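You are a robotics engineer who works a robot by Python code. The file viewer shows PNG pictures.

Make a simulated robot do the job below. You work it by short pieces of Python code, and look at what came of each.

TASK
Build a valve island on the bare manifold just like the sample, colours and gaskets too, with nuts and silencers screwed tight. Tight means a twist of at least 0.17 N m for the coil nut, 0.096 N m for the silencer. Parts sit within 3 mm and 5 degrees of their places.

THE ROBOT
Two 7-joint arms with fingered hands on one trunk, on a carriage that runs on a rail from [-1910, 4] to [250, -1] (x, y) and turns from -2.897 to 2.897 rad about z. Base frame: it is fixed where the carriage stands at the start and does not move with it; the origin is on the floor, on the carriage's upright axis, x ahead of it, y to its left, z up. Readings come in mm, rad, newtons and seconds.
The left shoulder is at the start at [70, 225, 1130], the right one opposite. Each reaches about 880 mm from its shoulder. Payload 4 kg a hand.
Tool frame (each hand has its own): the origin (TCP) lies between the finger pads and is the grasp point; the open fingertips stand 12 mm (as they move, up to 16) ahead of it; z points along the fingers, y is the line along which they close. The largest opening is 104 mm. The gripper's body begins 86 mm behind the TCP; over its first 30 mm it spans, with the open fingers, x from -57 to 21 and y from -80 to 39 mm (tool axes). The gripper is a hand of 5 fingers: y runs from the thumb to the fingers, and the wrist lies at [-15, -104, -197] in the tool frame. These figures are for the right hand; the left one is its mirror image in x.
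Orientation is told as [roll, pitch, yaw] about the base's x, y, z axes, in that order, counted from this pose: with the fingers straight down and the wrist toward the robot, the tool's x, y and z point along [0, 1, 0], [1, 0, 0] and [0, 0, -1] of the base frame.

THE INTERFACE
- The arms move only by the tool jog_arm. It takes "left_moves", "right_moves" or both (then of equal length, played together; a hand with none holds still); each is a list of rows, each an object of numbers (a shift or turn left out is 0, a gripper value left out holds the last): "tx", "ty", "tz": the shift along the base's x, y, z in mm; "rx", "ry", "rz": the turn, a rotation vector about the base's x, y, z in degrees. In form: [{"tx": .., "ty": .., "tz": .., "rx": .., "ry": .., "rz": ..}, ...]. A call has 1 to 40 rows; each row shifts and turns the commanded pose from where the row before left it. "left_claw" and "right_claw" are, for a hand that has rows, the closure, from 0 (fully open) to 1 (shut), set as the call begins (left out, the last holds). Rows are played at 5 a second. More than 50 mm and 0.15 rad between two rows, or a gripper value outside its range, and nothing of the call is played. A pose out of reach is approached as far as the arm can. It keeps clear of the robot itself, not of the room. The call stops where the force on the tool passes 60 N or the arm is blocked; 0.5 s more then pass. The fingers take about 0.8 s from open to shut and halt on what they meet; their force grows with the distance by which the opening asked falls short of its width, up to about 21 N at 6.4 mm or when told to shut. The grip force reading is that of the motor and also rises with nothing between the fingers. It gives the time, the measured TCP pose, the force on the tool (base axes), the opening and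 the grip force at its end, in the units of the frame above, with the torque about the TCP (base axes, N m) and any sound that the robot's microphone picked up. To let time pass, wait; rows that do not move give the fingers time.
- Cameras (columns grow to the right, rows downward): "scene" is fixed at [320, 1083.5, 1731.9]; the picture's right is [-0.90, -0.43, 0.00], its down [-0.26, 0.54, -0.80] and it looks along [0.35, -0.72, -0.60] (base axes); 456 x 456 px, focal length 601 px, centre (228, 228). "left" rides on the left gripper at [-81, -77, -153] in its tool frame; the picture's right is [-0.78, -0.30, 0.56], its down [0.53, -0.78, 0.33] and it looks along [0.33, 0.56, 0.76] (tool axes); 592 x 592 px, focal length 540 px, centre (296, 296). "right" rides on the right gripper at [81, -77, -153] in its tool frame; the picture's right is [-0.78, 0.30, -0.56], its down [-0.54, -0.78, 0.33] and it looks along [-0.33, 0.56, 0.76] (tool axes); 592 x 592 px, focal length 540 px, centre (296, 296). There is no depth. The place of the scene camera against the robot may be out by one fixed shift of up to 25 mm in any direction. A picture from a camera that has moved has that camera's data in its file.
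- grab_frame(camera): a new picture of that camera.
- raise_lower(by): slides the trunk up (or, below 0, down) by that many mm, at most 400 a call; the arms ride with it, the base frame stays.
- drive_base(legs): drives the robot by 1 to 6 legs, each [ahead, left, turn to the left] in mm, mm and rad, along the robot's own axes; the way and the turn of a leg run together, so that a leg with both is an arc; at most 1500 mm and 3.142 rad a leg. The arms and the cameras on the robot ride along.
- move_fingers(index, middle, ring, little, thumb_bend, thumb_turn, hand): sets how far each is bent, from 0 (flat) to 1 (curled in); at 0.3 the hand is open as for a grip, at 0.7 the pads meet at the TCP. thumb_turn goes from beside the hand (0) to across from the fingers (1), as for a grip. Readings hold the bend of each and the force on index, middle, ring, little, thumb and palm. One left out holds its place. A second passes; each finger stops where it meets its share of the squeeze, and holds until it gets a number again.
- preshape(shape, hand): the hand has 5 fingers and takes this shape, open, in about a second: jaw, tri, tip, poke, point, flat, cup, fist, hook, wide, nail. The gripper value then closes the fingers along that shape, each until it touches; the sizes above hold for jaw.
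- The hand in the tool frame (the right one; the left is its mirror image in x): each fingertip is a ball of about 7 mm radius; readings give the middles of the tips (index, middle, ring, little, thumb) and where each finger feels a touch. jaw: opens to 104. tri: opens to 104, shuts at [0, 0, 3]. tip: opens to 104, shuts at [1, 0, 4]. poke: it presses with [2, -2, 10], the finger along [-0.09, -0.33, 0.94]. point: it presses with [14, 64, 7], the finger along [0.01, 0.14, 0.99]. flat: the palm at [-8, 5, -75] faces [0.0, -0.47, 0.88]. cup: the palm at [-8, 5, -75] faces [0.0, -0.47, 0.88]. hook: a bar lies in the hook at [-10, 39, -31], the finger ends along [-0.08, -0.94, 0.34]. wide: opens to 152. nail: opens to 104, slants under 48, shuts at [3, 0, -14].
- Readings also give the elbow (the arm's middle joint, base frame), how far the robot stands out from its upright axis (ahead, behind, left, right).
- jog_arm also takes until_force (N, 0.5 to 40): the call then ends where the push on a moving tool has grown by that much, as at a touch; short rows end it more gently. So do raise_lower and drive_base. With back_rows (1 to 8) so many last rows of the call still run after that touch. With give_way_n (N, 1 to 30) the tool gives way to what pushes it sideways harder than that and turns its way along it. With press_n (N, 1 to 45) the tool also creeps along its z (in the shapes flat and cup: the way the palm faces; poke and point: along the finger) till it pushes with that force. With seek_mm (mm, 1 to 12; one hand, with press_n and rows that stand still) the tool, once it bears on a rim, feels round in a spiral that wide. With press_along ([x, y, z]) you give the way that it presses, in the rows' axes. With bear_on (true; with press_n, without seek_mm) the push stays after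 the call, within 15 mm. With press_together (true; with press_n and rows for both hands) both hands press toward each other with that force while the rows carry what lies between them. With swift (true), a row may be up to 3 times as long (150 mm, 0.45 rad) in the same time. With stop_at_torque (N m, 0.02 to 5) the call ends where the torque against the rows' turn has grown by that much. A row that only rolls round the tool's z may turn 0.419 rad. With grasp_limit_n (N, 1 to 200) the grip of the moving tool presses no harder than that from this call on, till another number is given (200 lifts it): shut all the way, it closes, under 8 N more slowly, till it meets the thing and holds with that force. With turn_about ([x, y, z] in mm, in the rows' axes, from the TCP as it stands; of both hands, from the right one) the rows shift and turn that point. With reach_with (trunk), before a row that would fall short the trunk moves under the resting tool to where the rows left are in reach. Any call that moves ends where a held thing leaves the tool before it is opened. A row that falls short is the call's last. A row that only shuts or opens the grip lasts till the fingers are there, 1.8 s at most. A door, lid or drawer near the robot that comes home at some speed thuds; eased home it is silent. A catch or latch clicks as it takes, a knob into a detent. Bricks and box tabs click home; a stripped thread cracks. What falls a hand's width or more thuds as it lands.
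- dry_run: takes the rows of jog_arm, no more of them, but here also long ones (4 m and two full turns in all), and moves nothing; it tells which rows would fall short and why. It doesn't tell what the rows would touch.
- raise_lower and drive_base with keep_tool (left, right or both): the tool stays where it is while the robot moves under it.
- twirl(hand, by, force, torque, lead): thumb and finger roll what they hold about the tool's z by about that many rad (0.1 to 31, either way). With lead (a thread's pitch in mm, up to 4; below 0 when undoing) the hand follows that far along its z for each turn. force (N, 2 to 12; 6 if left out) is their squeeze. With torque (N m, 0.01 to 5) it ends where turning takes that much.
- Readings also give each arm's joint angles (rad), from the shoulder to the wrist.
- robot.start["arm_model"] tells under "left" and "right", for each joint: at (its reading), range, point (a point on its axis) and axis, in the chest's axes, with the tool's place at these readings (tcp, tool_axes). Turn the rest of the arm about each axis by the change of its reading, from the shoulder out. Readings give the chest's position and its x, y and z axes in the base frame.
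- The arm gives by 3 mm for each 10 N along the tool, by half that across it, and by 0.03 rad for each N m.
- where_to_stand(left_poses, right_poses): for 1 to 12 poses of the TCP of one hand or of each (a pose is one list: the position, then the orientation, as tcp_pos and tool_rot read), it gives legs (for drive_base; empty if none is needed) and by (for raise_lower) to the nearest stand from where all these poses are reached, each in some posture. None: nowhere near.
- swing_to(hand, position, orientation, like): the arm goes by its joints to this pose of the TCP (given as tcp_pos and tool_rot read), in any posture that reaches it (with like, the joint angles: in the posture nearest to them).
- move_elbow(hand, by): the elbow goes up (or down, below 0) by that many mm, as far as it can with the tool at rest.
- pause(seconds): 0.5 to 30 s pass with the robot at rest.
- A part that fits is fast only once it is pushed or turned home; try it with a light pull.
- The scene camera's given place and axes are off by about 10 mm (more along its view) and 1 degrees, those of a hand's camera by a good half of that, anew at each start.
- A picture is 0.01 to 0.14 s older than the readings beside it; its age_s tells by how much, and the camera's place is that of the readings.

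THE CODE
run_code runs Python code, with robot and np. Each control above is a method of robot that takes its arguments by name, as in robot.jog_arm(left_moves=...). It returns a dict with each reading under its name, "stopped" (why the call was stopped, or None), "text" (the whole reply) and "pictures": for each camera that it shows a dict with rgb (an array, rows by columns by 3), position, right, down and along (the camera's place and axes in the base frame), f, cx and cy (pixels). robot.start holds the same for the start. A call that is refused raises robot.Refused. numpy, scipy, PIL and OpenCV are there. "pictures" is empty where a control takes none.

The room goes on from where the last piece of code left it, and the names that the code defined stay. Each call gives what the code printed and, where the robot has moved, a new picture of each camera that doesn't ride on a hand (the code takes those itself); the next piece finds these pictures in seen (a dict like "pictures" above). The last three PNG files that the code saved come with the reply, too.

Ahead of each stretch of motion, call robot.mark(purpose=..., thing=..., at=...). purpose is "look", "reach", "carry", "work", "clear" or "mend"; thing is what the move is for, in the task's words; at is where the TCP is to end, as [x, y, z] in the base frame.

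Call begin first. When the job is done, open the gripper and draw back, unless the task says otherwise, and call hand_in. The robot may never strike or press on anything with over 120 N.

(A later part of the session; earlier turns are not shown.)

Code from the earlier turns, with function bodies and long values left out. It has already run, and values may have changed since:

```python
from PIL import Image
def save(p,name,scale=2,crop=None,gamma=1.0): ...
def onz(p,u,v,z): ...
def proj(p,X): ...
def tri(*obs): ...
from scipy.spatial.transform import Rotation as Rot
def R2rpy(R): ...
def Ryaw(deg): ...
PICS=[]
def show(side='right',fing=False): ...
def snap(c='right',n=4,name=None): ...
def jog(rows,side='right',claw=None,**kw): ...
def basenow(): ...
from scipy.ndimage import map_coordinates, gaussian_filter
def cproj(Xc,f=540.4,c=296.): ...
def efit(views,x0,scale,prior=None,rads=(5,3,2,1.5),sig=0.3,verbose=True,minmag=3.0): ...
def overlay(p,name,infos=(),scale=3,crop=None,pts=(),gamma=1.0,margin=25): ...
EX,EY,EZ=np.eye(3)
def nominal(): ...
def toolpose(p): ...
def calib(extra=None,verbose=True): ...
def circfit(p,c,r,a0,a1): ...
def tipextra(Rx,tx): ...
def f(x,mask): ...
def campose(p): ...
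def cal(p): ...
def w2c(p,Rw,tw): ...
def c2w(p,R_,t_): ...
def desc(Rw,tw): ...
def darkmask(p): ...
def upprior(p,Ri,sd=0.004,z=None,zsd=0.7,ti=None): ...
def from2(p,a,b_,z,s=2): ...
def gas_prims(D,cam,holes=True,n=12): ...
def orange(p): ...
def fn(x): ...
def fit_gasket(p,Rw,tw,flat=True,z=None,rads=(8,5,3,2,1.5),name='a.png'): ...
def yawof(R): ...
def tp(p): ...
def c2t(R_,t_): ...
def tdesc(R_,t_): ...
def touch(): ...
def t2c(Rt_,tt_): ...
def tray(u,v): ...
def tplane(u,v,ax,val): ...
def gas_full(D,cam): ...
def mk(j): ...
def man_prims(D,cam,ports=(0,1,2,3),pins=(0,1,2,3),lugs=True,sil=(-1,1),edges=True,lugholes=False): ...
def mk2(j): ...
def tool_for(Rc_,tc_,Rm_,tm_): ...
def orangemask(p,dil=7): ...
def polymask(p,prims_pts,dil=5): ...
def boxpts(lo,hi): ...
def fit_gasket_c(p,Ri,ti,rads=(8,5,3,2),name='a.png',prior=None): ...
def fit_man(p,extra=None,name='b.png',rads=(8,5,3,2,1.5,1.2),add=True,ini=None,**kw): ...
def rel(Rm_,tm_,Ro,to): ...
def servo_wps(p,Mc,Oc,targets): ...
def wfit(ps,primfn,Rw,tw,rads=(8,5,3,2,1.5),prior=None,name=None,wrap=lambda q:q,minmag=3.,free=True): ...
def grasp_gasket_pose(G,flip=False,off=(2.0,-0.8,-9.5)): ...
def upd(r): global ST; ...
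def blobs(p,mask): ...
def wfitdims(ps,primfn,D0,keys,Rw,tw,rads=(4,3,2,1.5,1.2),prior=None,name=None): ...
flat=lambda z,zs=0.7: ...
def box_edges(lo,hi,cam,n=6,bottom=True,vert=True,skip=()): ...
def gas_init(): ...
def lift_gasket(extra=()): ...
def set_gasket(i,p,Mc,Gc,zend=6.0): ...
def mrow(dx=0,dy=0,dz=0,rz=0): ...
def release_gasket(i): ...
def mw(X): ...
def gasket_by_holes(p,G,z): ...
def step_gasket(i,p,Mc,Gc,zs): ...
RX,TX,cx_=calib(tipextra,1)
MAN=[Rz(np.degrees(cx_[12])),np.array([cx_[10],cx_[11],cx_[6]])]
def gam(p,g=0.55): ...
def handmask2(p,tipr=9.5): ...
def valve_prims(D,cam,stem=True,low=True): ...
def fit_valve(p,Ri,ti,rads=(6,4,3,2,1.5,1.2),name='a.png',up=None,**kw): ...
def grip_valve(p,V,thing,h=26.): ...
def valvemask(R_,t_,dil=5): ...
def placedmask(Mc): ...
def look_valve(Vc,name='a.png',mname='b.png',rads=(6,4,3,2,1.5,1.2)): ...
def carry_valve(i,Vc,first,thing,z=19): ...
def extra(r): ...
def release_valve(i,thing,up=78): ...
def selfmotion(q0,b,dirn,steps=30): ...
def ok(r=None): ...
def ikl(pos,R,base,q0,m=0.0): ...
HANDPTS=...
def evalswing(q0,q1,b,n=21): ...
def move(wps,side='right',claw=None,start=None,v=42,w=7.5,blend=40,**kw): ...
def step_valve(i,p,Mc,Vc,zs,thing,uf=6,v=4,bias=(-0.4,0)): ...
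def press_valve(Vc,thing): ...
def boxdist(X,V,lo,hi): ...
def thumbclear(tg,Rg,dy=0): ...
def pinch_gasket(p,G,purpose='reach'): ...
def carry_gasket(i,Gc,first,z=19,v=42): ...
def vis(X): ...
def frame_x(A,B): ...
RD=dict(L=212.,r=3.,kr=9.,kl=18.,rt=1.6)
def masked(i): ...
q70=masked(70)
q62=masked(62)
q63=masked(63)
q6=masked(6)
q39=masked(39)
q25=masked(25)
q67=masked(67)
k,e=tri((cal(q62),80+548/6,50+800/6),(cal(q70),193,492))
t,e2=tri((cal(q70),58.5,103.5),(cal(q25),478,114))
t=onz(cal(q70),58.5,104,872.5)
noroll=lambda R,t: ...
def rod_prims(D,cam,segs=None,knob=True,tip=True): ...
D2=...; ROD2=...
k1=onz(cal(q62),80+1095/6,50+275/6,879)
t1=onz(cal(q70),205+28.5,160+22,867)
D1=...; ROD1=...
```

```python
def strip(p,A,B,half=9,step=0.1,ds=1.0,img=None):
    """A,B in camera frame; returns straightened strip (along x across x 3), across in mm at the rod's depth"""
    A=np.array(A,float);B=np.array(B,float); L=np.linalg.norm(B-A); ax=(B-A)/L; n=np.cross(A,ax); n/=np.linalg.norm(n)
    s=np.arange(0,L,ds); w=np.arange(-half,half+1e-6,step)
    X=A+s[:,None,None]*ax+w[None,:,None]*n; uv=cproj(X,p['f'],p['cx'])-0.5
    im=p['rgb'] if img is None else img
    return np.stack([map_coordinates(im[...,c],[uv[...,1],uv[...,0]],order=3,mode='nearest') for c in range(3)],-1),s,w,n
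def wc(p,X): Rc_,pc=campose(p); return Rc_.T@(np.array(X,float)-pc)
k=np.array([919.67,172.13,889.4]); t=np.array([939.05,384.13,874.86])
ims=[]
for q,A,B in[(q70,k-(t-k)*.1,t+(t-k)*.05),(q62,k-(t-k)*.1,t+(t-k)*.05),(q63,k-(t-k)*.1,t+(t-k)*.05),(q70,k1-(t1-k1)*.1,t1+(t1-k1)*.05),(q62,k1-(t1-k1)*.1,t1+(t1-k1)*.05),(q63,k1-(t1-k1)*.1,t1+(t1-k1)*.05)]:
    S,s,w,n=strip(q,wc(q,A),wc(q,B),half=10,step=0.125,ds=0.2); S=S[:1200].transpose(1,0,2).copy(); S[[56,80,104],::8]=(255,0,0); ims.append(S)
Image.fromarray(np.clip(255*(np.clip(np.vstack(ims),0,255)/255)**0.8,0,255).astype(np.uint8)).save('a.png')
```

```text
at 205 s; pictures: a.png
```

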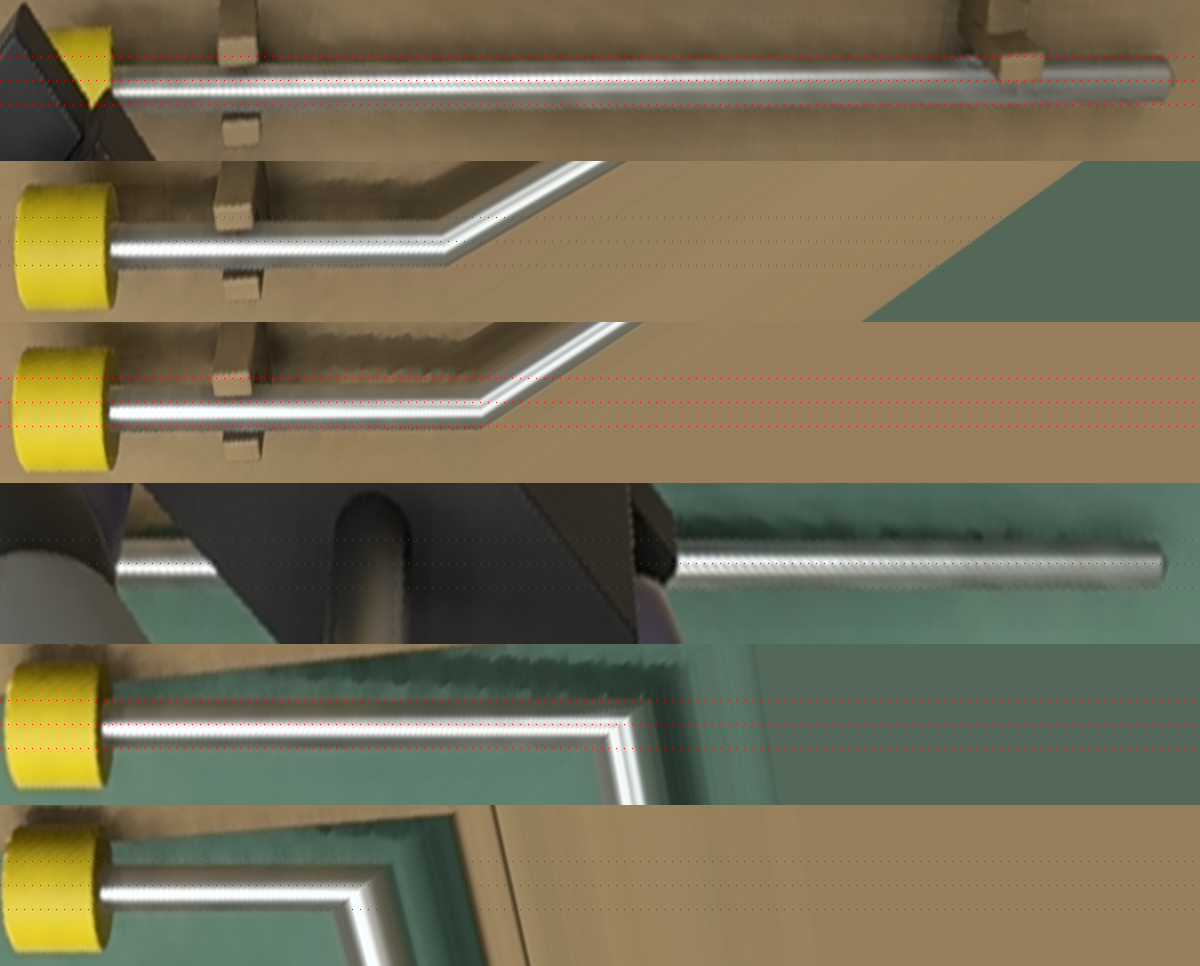

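```python
c74=cal(PICS[74]); print('stand corner',onz(c74,735/2,678/2,864),onz(c74,712/2,50/2,864))
c62=cal(PICS[62]); print('stand corner',onz(c62,1033/2,286/2,864))
print('panel seen in',vis((1075,-525,900)),vis((1040,-540,1050)))
ps=snap('scene',8); save(ps,'a.png',5,crop=(170,0,370,200))
print(HANDPTS.round(0).tolist())
def Rrod(roll=0,lean=0):
    # tool orientation at the manifold: roll about the rod axis (wrist towards +Y), lean (wrist towards -X)
    return MAN[0]@Rot.from_euler('y',-lean,degrees=True).as_matrix()@Rot.from_euler('x',-roll,degrees=True).as_matrix()@Ryaw(90)
print(np.round(Rrod(15,0)@[-15,-104,-197]@MAN[0]),np.round(Rrod(0,10)@[-15,-104,-197]@MAN[0]))
q0=np.array([0.3,0.9,0.2,0.6,1.4,-1.5,-1.2])
for h in (38,45,52):
  for cz in (1246,1180,1130):
    o=[]
    for Y in(-36,36):
      for roll in (0,15):
        best=None
        for X in range(160,215,4):
            q,e,el=ikl(mw((X,Y,19)),Rrod(roll),(245,h,cz),q0,m=0.05)
            if e<0.3 and q[3]>0.3: best=(X,q)
        o.append((best[0],round(best[1][5],2)) if best else None)
    print(h,cz,o)
```

```text
stand corner [1089.3  -162.28  864.  ] [1089.34  155.26  864.  ]
stand corner [1081.38 -157.81  864.  ]
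panel seen in [(2, [462, 185], 708)] [(2, [578, 146], 579)]
[[0.0, 0.0, 12.0], [0.0, 62.0, 12.0], [0.0, -62.0, 12.0], [-55.0, 45.0, -60.0], [22.0, 45.0, -90.0], [-55.0, -80.0, -100.0], [22.0, -80.0, -100.0], [100.0, -85.0, -160.0], [-15.0, -104.0, -197.0]]
[ 15. -49. 217.] [ -19. -104.  197.]
38 1246 [(176, np.float64(-1.52)), (184, np.float64(-1.5)), (180, np.float64(-1.47)), (184, np.float64(-1.47))]
38 1180 [(184, np.float64(-1.62)), (192, np.float64(-1.61)), (192, np.float64(-1.56)), (192, np.float64(-1.58))]
38 1130 [(188, np.float64(-1.7)), (192, np.float64(-1.71)), (196, np.float64(-1.63)), (192, np.float64(-1.67))]
45 1246 [(176, np.float64(-1.52)), (188, np.float64(-1.5)), (184, np.float64(-1.48)), (188, np.float64(-1.48))]
45 1180 [(188, np.float64(-1.62)), (196, np.float64(-1.61)), (196, np.float64(-1.57)), (200, np.float64(-1.57))]
45 1130 [(192, np.float64(-1.69)), (196, np.float64(-1.7)), (200, np.float64(-1.65)), (200, np.float64(-1.67))]
52 1246 [(172, np.float64(-1.54)), (184, np.float64(-1.48)), (184, np.float64(-1.47)), (192, np.float64(-1.46))]
52 1180 [(184, np.float64(-1.63)), (196, np.float64(-1.58)), (196, np.float64(-1.56)), (200, np.float64(-1.57))]
52 1130 [(188, np.float64(-1.71)), (196, np.float64(-1.65)), (200, np.float64(-1.64)), (204, np.float64(-1.66))]
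at 205 s; pictures: a.png
```

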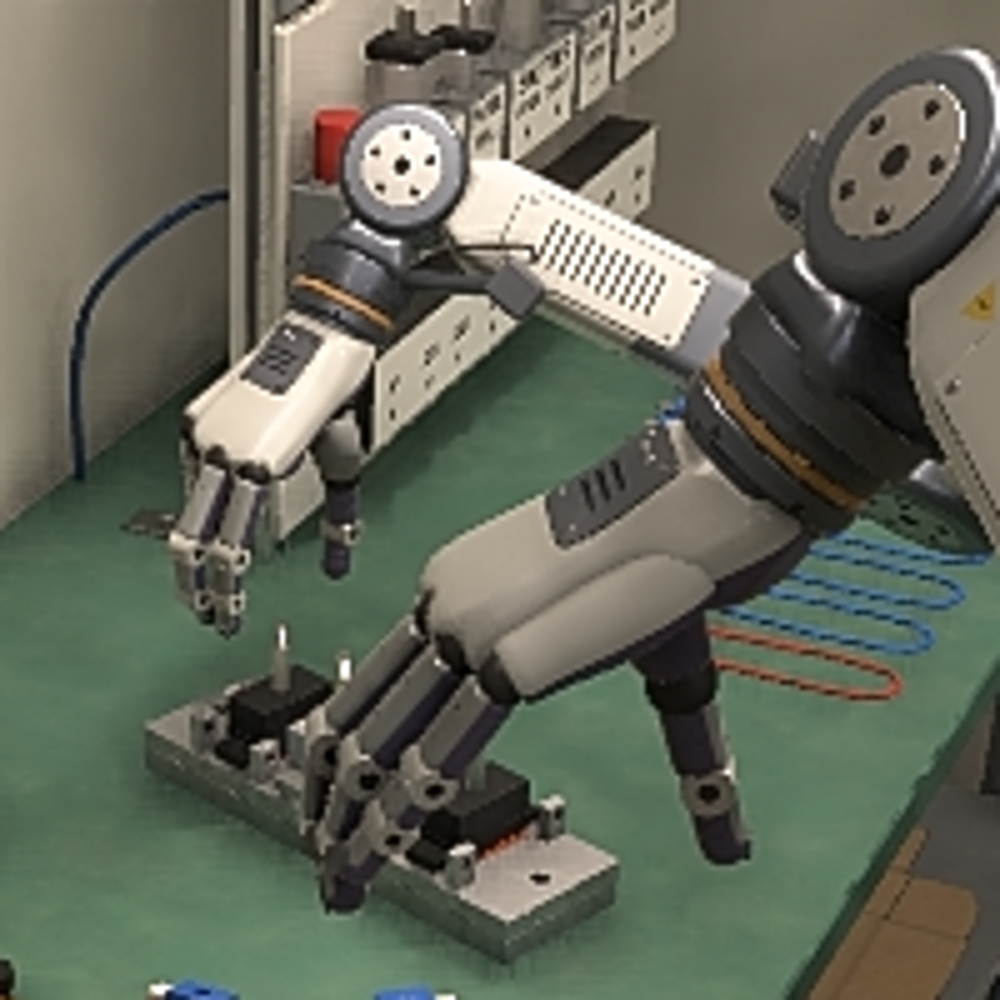

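```python
K2=np.array([919.7,172.1,887.5]); T2=np.array([939.2,384.3,873.5])
def rod_grip_pose(K,T,d):
    u=(T-K)/np.linalg.norm(T-K); y=np.cross(u,[0,0,1.]); y/=np.linalg.norm(y); R=np.stack([u,y,np.cross(u,y)],1)
    return T-d*u-R@[0,-0.5,4],R
g,Rg=rod_grip_pose(K2,T2,80); print(g,np.degrees(R2rpy(Rg)))
robot.mark(purpose='reach',thing='tie rod',at=[float(v) for v in g])
upd(robot.drive_base(legs=[[0,0,float(np.radians(45.5-basenow()[1]))]])); show(); print(basenow())
move([(g+[0,0,105],Rg)],claw=0.66)
pa=snap('right',4); pa['mask']=handmask2(pa); save(pa,'a.png',2)
upd(robot.raise_lower(by=-72)); show(fing=True); print(basenow())
p=snap('right',4); p['mask']=handmask2(p); save(p,'r.png',2); print(pa['idx'],p['idx'])
```

```text
[932.42 305.02 882.74] [-3.76  0.   -5.25]
t=207.2 stop=None pos=[991.1, -41.9, 990.2] rpy=[0.0, -0.46, 87.09] F=[-0.1, 0.3, -0.1] T=[0.01, -0.02, 0.03] w=72.4 gf=0.1
(243.4, np.float64(45.534777490611575), 1247.1)
t=210.4 stop=None pos=[932.9, 304.4, 987.4] rpy=[-3.78, 0.06, -5.44] F=[0.3, -0.3, 0.2] T=[0.05, 0.01, 0.02] w=36.2 gf=0.0
   q [0.953, 0.237, -0.475, 1.201, -0.072, -1.78, 1.028] elbow [701.3, 43.6, 1069.3] miss [ 0.48 -0.62 -0.34]
t=211.9 stop=None pos=[931.6, 305.4, 915.8] rpy=[-3.72, 0.11, -5.27] F=[0.5, 0.1, -0.2] T=[0.02, 0.01, -0.03] w=36.2 gf=0.0
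  tips=[[8.3, 25.4, 4.1], [-9.0, 25.0, 4.3], [-24.6, -7.6, -55.2], [-36.1, -7.7, -62.5], [-0.4, -25.3, 2.2]] ff=[0.0, 0.0, 0.0, 0.1, 0.1, 0.0] bend=[0.56, 0.56, 0.95, 0.96, 0.56, 1.0] q=[0.951, 0.237, -0.473, 1.203, -0.072, -1.78, 1.026] elbow=[701.5, 42.5, 995.5]
(244.0, np.float64(45.54696946898181), 1174.7)
76 77
at 212 s; pictures: scene, a.png, r.png
```

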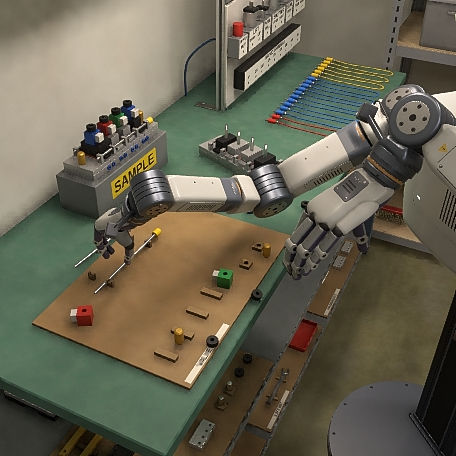

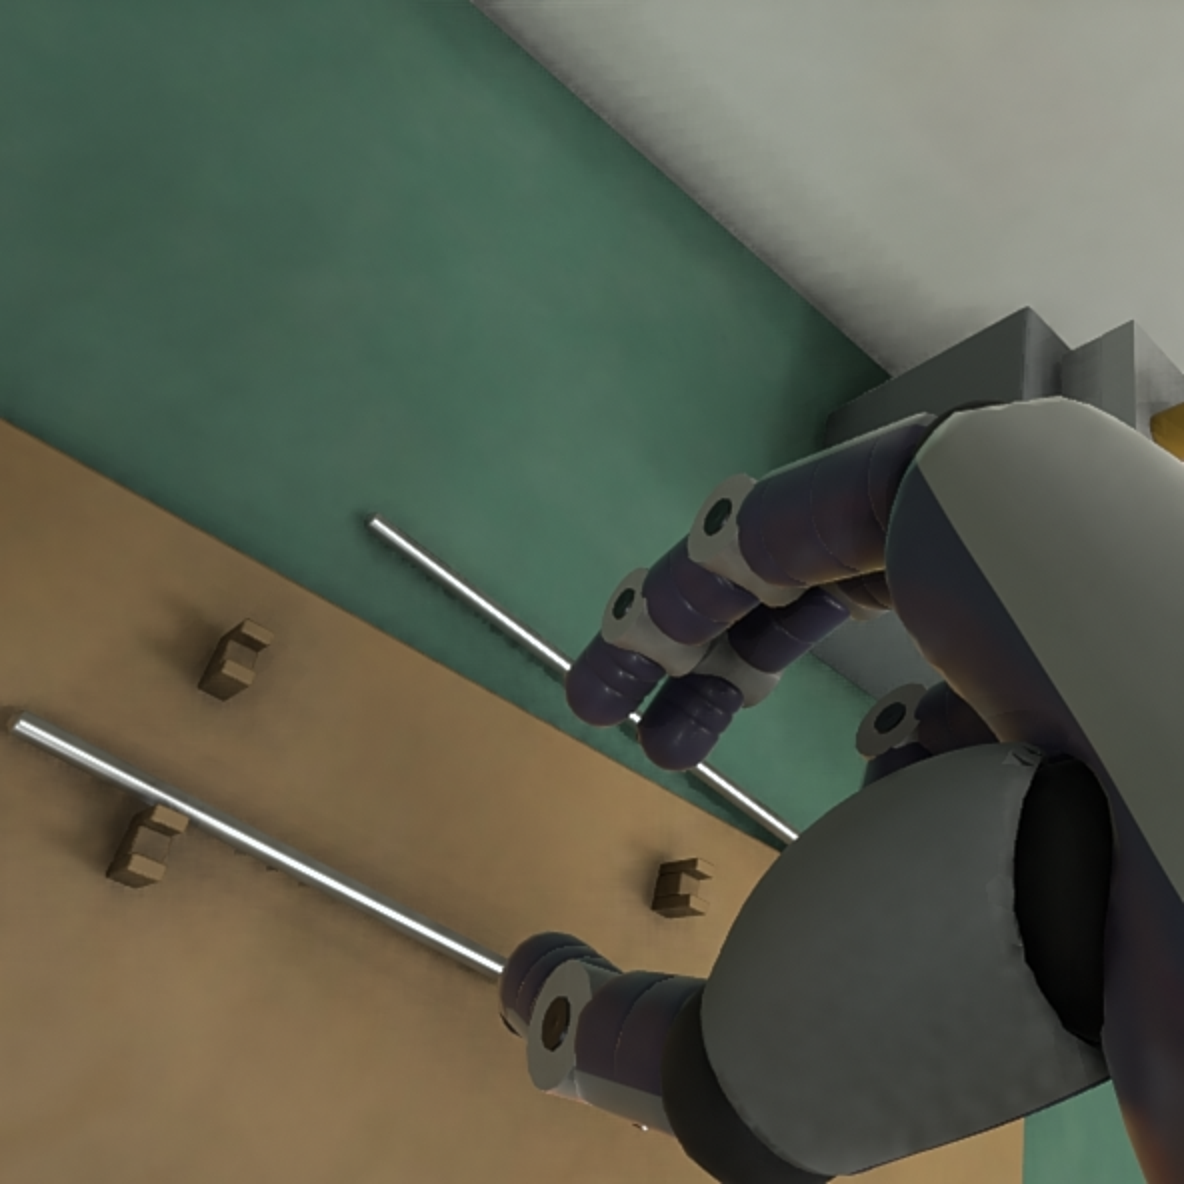

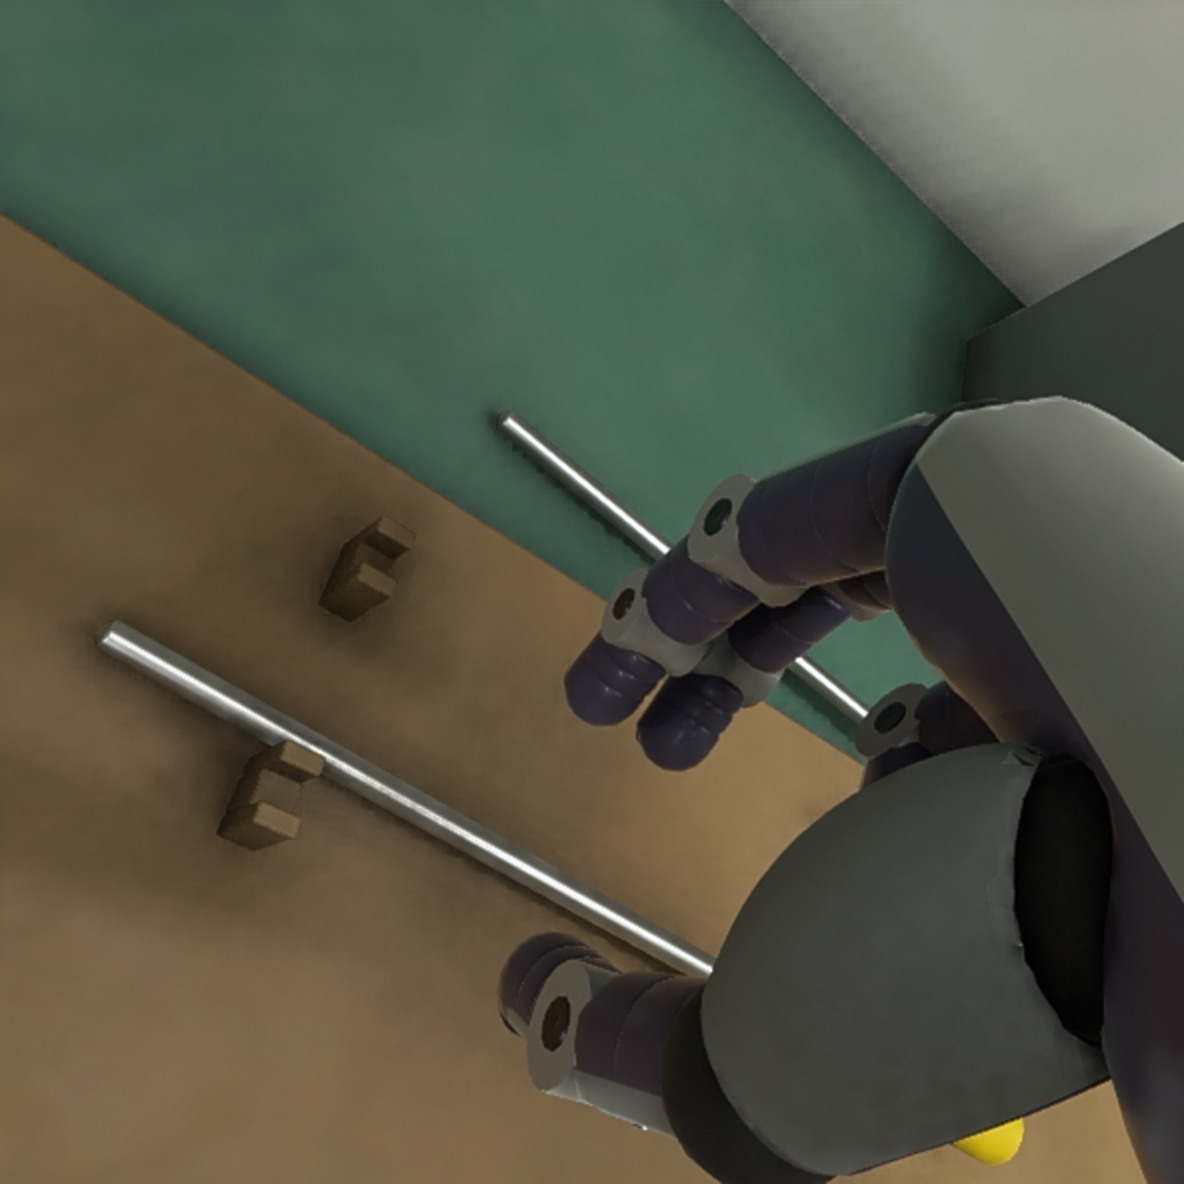

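```python
def rod_offsets(p,A,B,seg=8,rad=2.5,r=3.0,mask=True):
    """lateral offset (mm along n) of the rod's outline from the line A-B (camera frame), per segment"""
    S,s,w,n=strip(p,A,B,half=r+rad+1.5,step=0.05,ds=0.5)
    ax=(np.array(B)-A)/np.linalg.norm(np.array(B)-A); out=[]
    for a in np.arange(0,s[-1]-seg+0.6,seg):
        m=(s>=a)&(s<a+seg); uv=cproj(np.array(A)+s[m][:,None]*ax)
        if (uv<6).any() or (uv>586).any(): continue
        if mask and p.get('mask') is not None and p['mask'][uv[:,1].astype(int),uv[:,0].astype(int)].any(): continue
        P_=np.log(np.clip(S[m].mean(0),0,255)+8); lum=P_.mean(1,keepdims=True); ch=P_-lum
        gc=np.linalg.norm(gaussian_filter(ch,(5,0),order=(1,0)),axis=1)*20; gl=np.abs(gaussian_filter(lum[:,0],5,order=1))*20
        g=np.sqrt(np.minimum(gc,0.25)**2*4+np.minimum(gl,0.25)**2*0.3)
        c=np.arange(-rad,rad+.01,0.05); sc=np.sqrt(np.interp(c-r,w,g)*np.interp(c+r,w,g)); j=np.argmax(sc)
        out.append((a+seg/2,c[j],sc[j]))
    return np.array(out),n
def strip_img(items,name,half=8,sc=8,gamma=0.8):
    ims=[]
    for q,A,B in items:
        S,s,w,n=strip(q,A,B,half=half,step=1/(2*sc),ds=1/sc); S=S.transpose(1,0,2).copy()
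        for y in(-3,0,3): S[int(round((half+y)*2*sc)),::10]=(255,0,0)
        for x in range(0,S.shape[1],10*sc): S[:10,x]=(255,255,0)
        ims.append(S)
    W=max(i.shape[1] for i in ims); ims=[np.pad(i,((0,4),(0,W-i.shape[1]),(0,0))) for i in ims]
    Image.fromarray(np.clip(255*(np.clip(np.vstack(ims),0,255)/255)**gamma,0,255).astype(np.uint8)).save(name)
u=(T2-K2)/np.linalg.norm(T2-K2)
for q in (pa,p,q70):
    o,n=rod_offsets(q,wc(q,T2-3*u),wc(q,T2-160*u)); print(q['idx'],np.round(campose(q)[0]@n,2)); print(np.round(o.T,2))
strip_img([(q,wc(q,T2+8*u),wc(q,T2-130*u)) for q in (pa,p,q70)],'a.png')
```

```text
76 [-0.96  0.07 -0.26]
[[  4.    12.    20.    28.    36.    44.    52.    60.    68.    76.
   84.    92.   100.   108.   116.   124.  ]
 [ -1.95  -2.05  -2.    -1.7    2.5   -2.05  -2.15  -2.2   -2.2   -2.25
   -2.35  -2.45  -2.35  -2.4   -2.5   -2.5 ]
 [  0.27   0.27   0.26   0.29   0.37   0.23   0.28   0.27   0.32   0.31
    0.27   0.27   0.33   0.31   0.3    0.29]]
77 [-0.93  0.06 -0.35]
[[  4.    12.    20.    28.    36.    44.    52.    60.    68.    76.
   84.    92.   100.   108.   116.   124.  ]
 [ -0.65  -0.65  -0.65  -0.6    2.5   -0.75  -0.8   -0.9   -0.95  -0.95
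   -1.05  -1.05  -1.1   -1.15  -1.2   -1.3 ]
 [  0.39   0.42   0.42   0.46   0.27   0.38   0.43   0.47   0.47   0.46
    0.45   0.46   0.46   0.46   0.44   0.45]]
70 [-0.92  0.06 -0.39]
[[  4.    12.    20.    28.    36.    44.    52.    60.    68.    76.
   84.    92.   100.   108.   116.   124.   132.   140.   148.  ]
 [ -0.8   -0.75  -0.6   -0.25  -0.4   -0.65  -0.85  -0.95  -1.05  -0.95
   -1.    -1.    -1.05  -1.1   -1.1   -1.2   -1.3   -1.3   -1.4 ]
 [  0.29   0.28   0.25   0.35   0.45   0.34   0.32   0.34   0.32   0.38
    0.41   0.42   0.46   0.49   0.5    0.48   0.46   0.48   0.43]]
at 212 s; pictures: a.png
```

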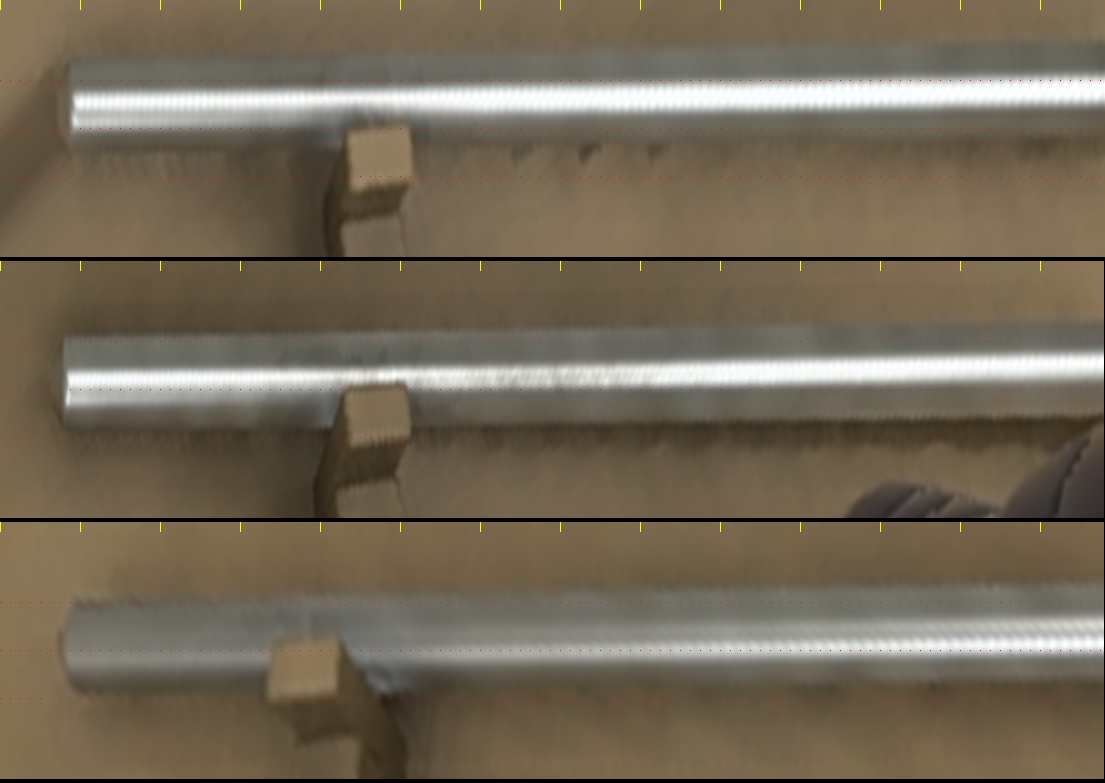

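```python
K2=K2+[1.7,-0.1,0]; T2=T2+[0.65,0,0]
g,Rg=rod_grip_pose(K2,T2,80); g=g-[0,0,0.5]
move([(g+[0,0,8],Rg),(g,None)],start=tp(p),v=5,blend=3,until_force=3)
p=snap('right',4); p['mask']=handmask2(p); save(p,'r.png',2); show(fing=True); touch()
u=(T2-K2)/np.linalg.norm(T2-K2)
o,n=rod_offsets(p,wc(p,T2-3*u),wc(p,T2-100*u)); print(np.round(o.T,2))
for X in (T2,T2-80*u): print(RX@wc(p,X)+TX)
```

```text
t=214.0 stop=None pos=[932.8, 305.9, 881.3] rpy=[-3.84, 0.11, -5.27] F=[0.3, -0.6, 0.0] T=[-0.02, -0.06, 0.03] w=36.2 gf=0.1
   q [0.911, 0.229, -0.478, 1.161, -0.086, -1.71, 1.054] elbow [692.9, 37.1, 984.7] miss [-0.66  0.91 -0.94]
t=214.0 stop=None pos=[932.8, 305.9, 881.3] rpy=[-3.84, 0.11, -5.27] F=[0.3, -0.6, 0.0] T=[-0.02, -0.06, 0.03] w=36.2 gf=0.1
  tips=[[8.3, 25.4, 4.1], [-9.0, 25.0, 4.3], [-24.6, -7.6, -55.2], [-36.1, -7.7, -62.5], [-0.4, -25.3, 2.2]] ff=[0.0, 0.0, 0.0, 0.1, 0.0, 0.0] bend=[0.56, 0.56, 0.95, 0.96, 0.56, 1.0] q=[0.911, 0.229, -0.478, 1.161, -0.086, -1.71, 1.054] elbow=[692.9, 37.1, 984.7]
  touch None
[[ 4.   12.   20.   28.   36.   44.   52.   60.   68.   76.   84.   92.  ]
 [ 0.4   0.5   0.55  0.5   0.65  0.55  0.45  0.5   0.45  0.45  0.4   0.45]
 [ 0.41  0.43  0.48  0.52  0.39  0.49  0.52  0.51  0.5   0.48  0.49  0.48]]
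[79.81 -0.71  3.3 ]
[-0.18 -0.23  3.28]
at 214 s; pictures: scene, r.png
```

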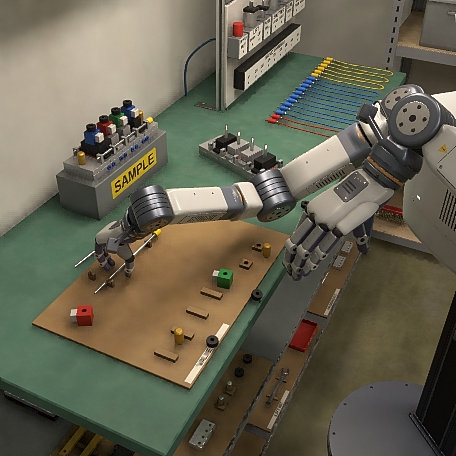

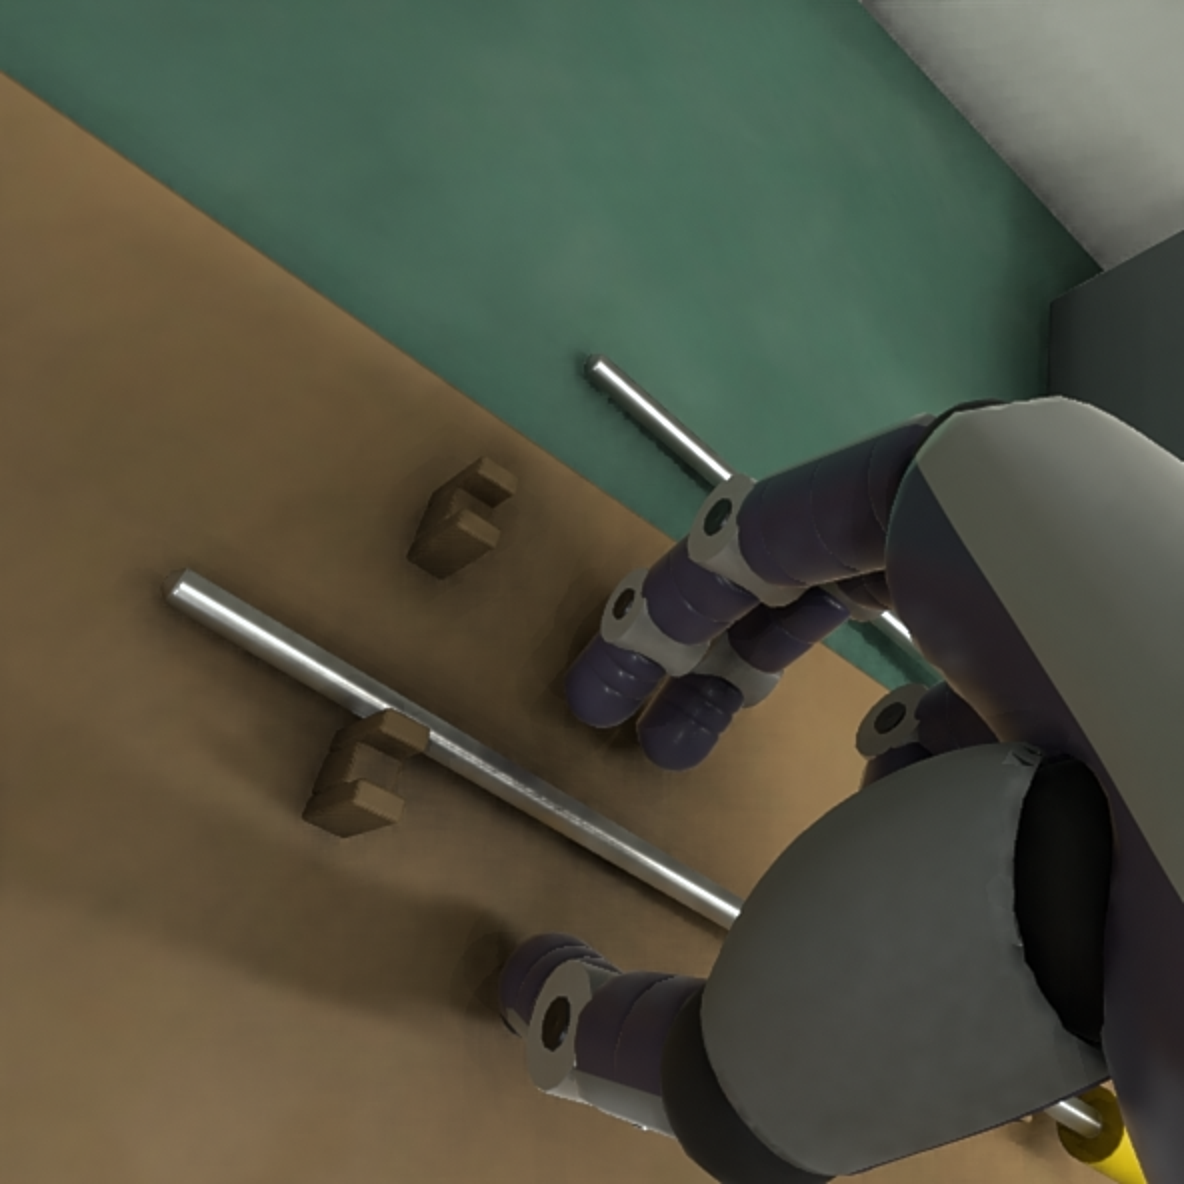

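```python
pR0=p
r=jog([{}]*4,claw=1.0,grasp_limit_n=18); show(fing=True); touch(); extra(r)
p=snap('right',4); p['mask']=handmask2(p); save(p,'r.png',2); pR1=p
A=t2c(np.eye(3),(77,-1,3.3))[1];B=t2c(np.eye(3),(-20,-0.7,3.3))[1]
for q in (pR0,pR1):
    o,n=rod_offsets(q,A,B); print(np.round(o.T,2))
print(RX@n)
im=[np.array(Image.fromarray(np.clip(255*(q['rgb'][530:592,515:592]/255)**0.7,0,255).astype(np.uint8)).resize((77*8,62*8),Image.BICUBIC)) for q in (pR0,pR1)]
Image.fromarray(np.hstack(im)).save('a.png')
```

```text
t=216.5 stop=None pos=[935.7, 305.0, 887.3] rpy=[-3.61, -0.4, -5.04] F=[3.7, -0.9, 7.3] T=[0.0, -0.01, -0.02] w=0.0 gf=5.1
  tips=[[8.4, 2.1, 4.7], [-8.7, 4.1, 2.6], [-24.6, -7.2, -61.6], [-36.3, -7.7, -67.8], [0.1, -3.7, 1.2]] ff=[5.3, 0.0, 0.0, 0.0, 0.0, 0.1] bend=[0.71, 0.71, 0.99, 1.0, 0.69, 1.0] q=[0.913, 0.232, -0.476, 1.171, -0.086, -1.709, 1.049] elbow=[696.9, 38.5, 983.1]
  touch [[6.6, -1.0, 4.7], None, None, None, None]
  >> []
[[ 4.   12.   20.   28.   36.   44.   52.   60.   68.   76.   84.   92.  ]
 [ 0.1   0.15  0.2   0.15  0.25  0.15  0.05  0.05 -0.05 -0.05 -0.1  -0.1 ]
 [ 0.41  0.43  0.48  0.52  0.4   0.49  0.52  0.51  0.5   0.48  0.49  0.48]]
[[ 4.   12.   20.   28.   36.   44.   52.  ]
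 [-0.65 -0.8  -1.05 -1.1  -1.3  -1.45 -1.55]
 [ 0.12  0.13  0.1   0.11  0.14  0.12  0.16]]
[-0.   -0.91  0.42]
at 217 s; pictures: scene, r.png, a.png
```

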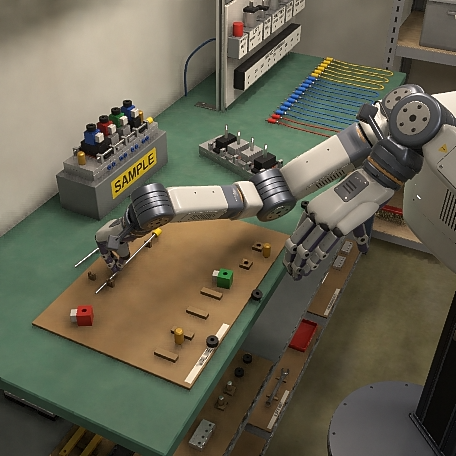

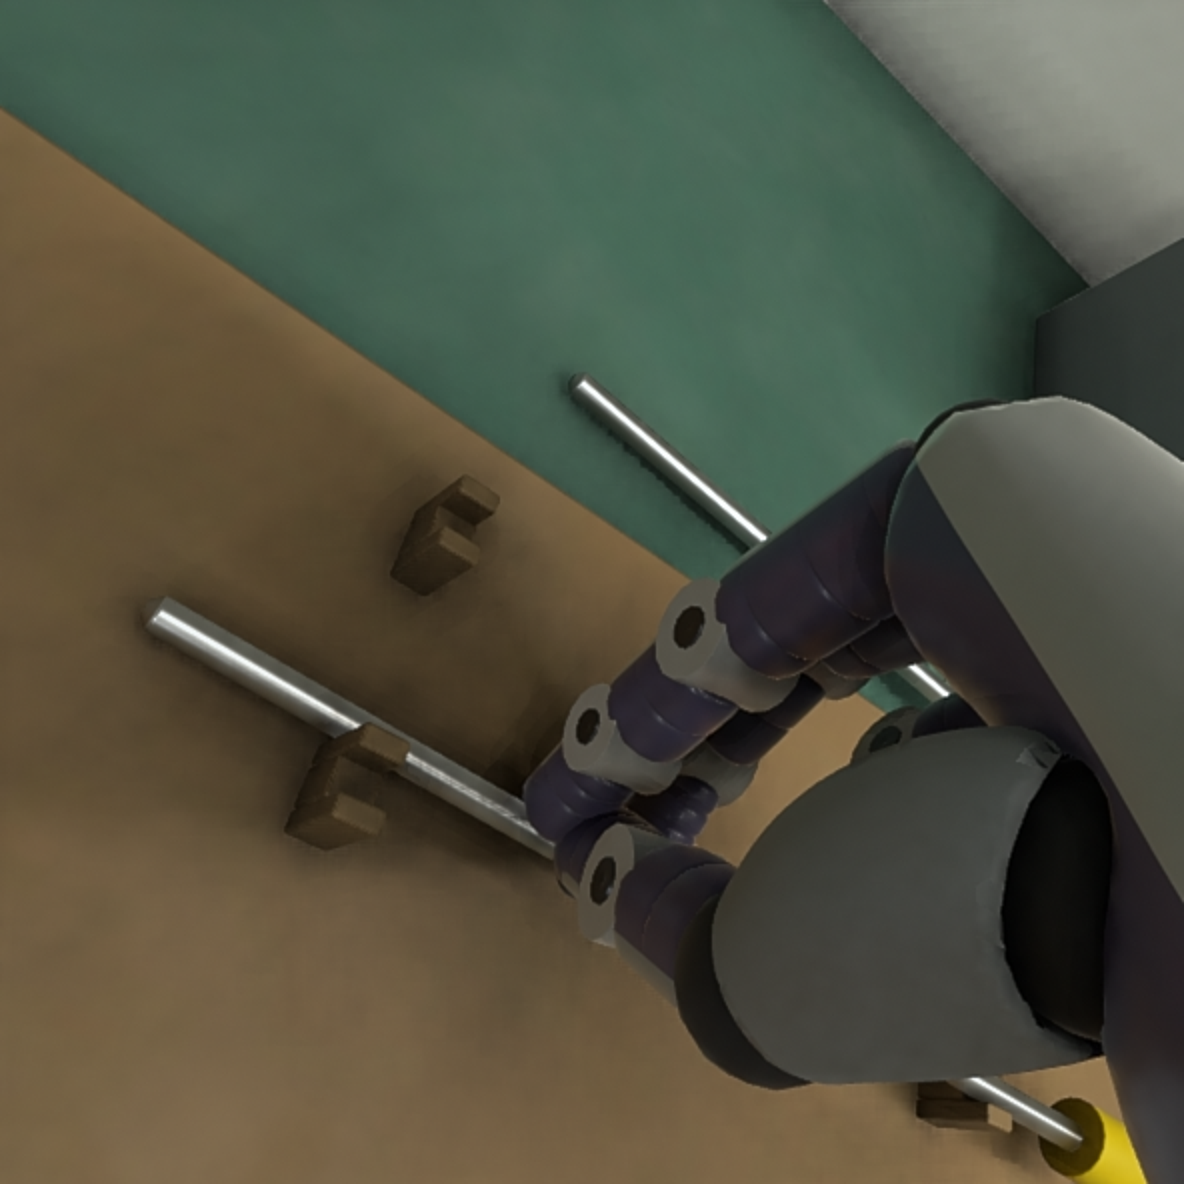

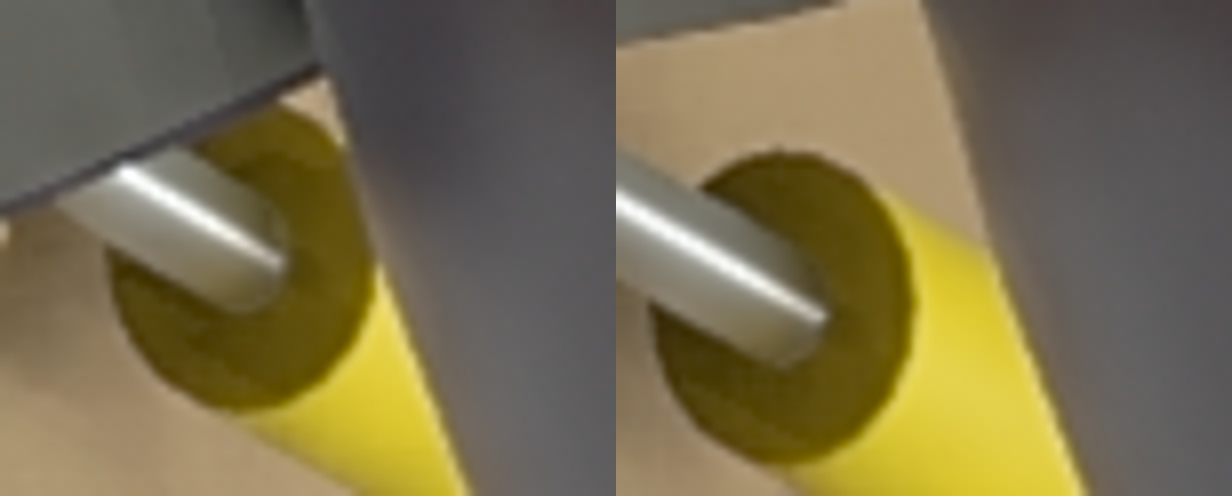

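```python
def knob_prims(D,cam):
    return [('C',(0,0,0),EY,EZ,D['kr'],36)]
def fit_knob(p,Kc,uc,kr=8.0,free_r=False,name=None,rads=(6,4,3,2,1.5,1.2)):
    """centre of the knob's inner face, camera frame"""
    q=dict(p); q['mask']=None; a=p['rgb']; q['chan']=(60*np.log(a+6)).astype(np.float32)
    y=np.cross([0,0,1.],uc); y/=np.linalg.norm(y); R_=np.stack([uc,y,np.cross(uc,y)],1)
    x,sd,info=efit([(q,lambda x:(knob_prims({'kr':kr},None),R_,np.array(Kc)+x))],np.zeros(3),[1,1,1],rads=rads,verbose=False)
    if name: overlay(p,name,info[0],gamma=0.7)
    return Kc+x,sd,info[0]
ct=lambda X:RX@np.array(X)+TX
tc=lambda X:RX.T@(np.array(X,float)-TX)
uc=RX.T@[1,0,0]
Kc,sd,inf=fit_knob(pR1,tc((-133,-4,10)),uc,name='a.png'); print('knob in tool',ct(Kc),sd,np.median(np.abs(inf['e'])))
o,n=rod_offsets(pR1,tc((77,-4,9.3)),tc((10,-3.7,9.3))); print(np.round(o.T,2))
for q,nm in((q70,'70'),(PICS[76],'76'),(PICS[77],'77'),(pR0,'78'),(pR1,'79')):
    uv=proj(cal(q),(928,352,880)); print(nm,np.round(uv))
ims=[]
for q in (q70,PICS[77],pR0,pR1):
    uv=np.round(proj(cal(q),(928,350,880))).astype(int); x0,y0=uv[0]-45,uv[1]-45; print(x0,y0)
    ims.append(np.array(Image.fromarray(np.clip(255*(q['rgb']/255)**0.7,0,255).astype(np.uint8)).crop((x0,y0,x0+90,y0+90)).resize((630,630),Image.BICUBIC)))
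Image.fromarray(np.vstack([np.hstack(ims[:2]),np.hstack(ims[2:])])).save('b.png')
```

```text
knob in tool [-139.46    0.19   13.27] [0.37 0.41 0.81] 0.15167884463934422
[[ 4.   12.   20.   28.   36.   44.   52.   60.  ]
 [-0.2  -0.1  -0.15 -0.1   1.3  -0.2  -0.35 -0.45]
 [ 0.4   0.44  0.45  0.52  0.23  0.5   0.52  0.52]]
70 [ 62. 153.]
76 [ 68. 414.]
77 [133. 385.]
78 [178. 369.]
79 [167. 379.]
19 111
94 343
139 327
127 337
at 217 s; pictures: a.png, b.png
```

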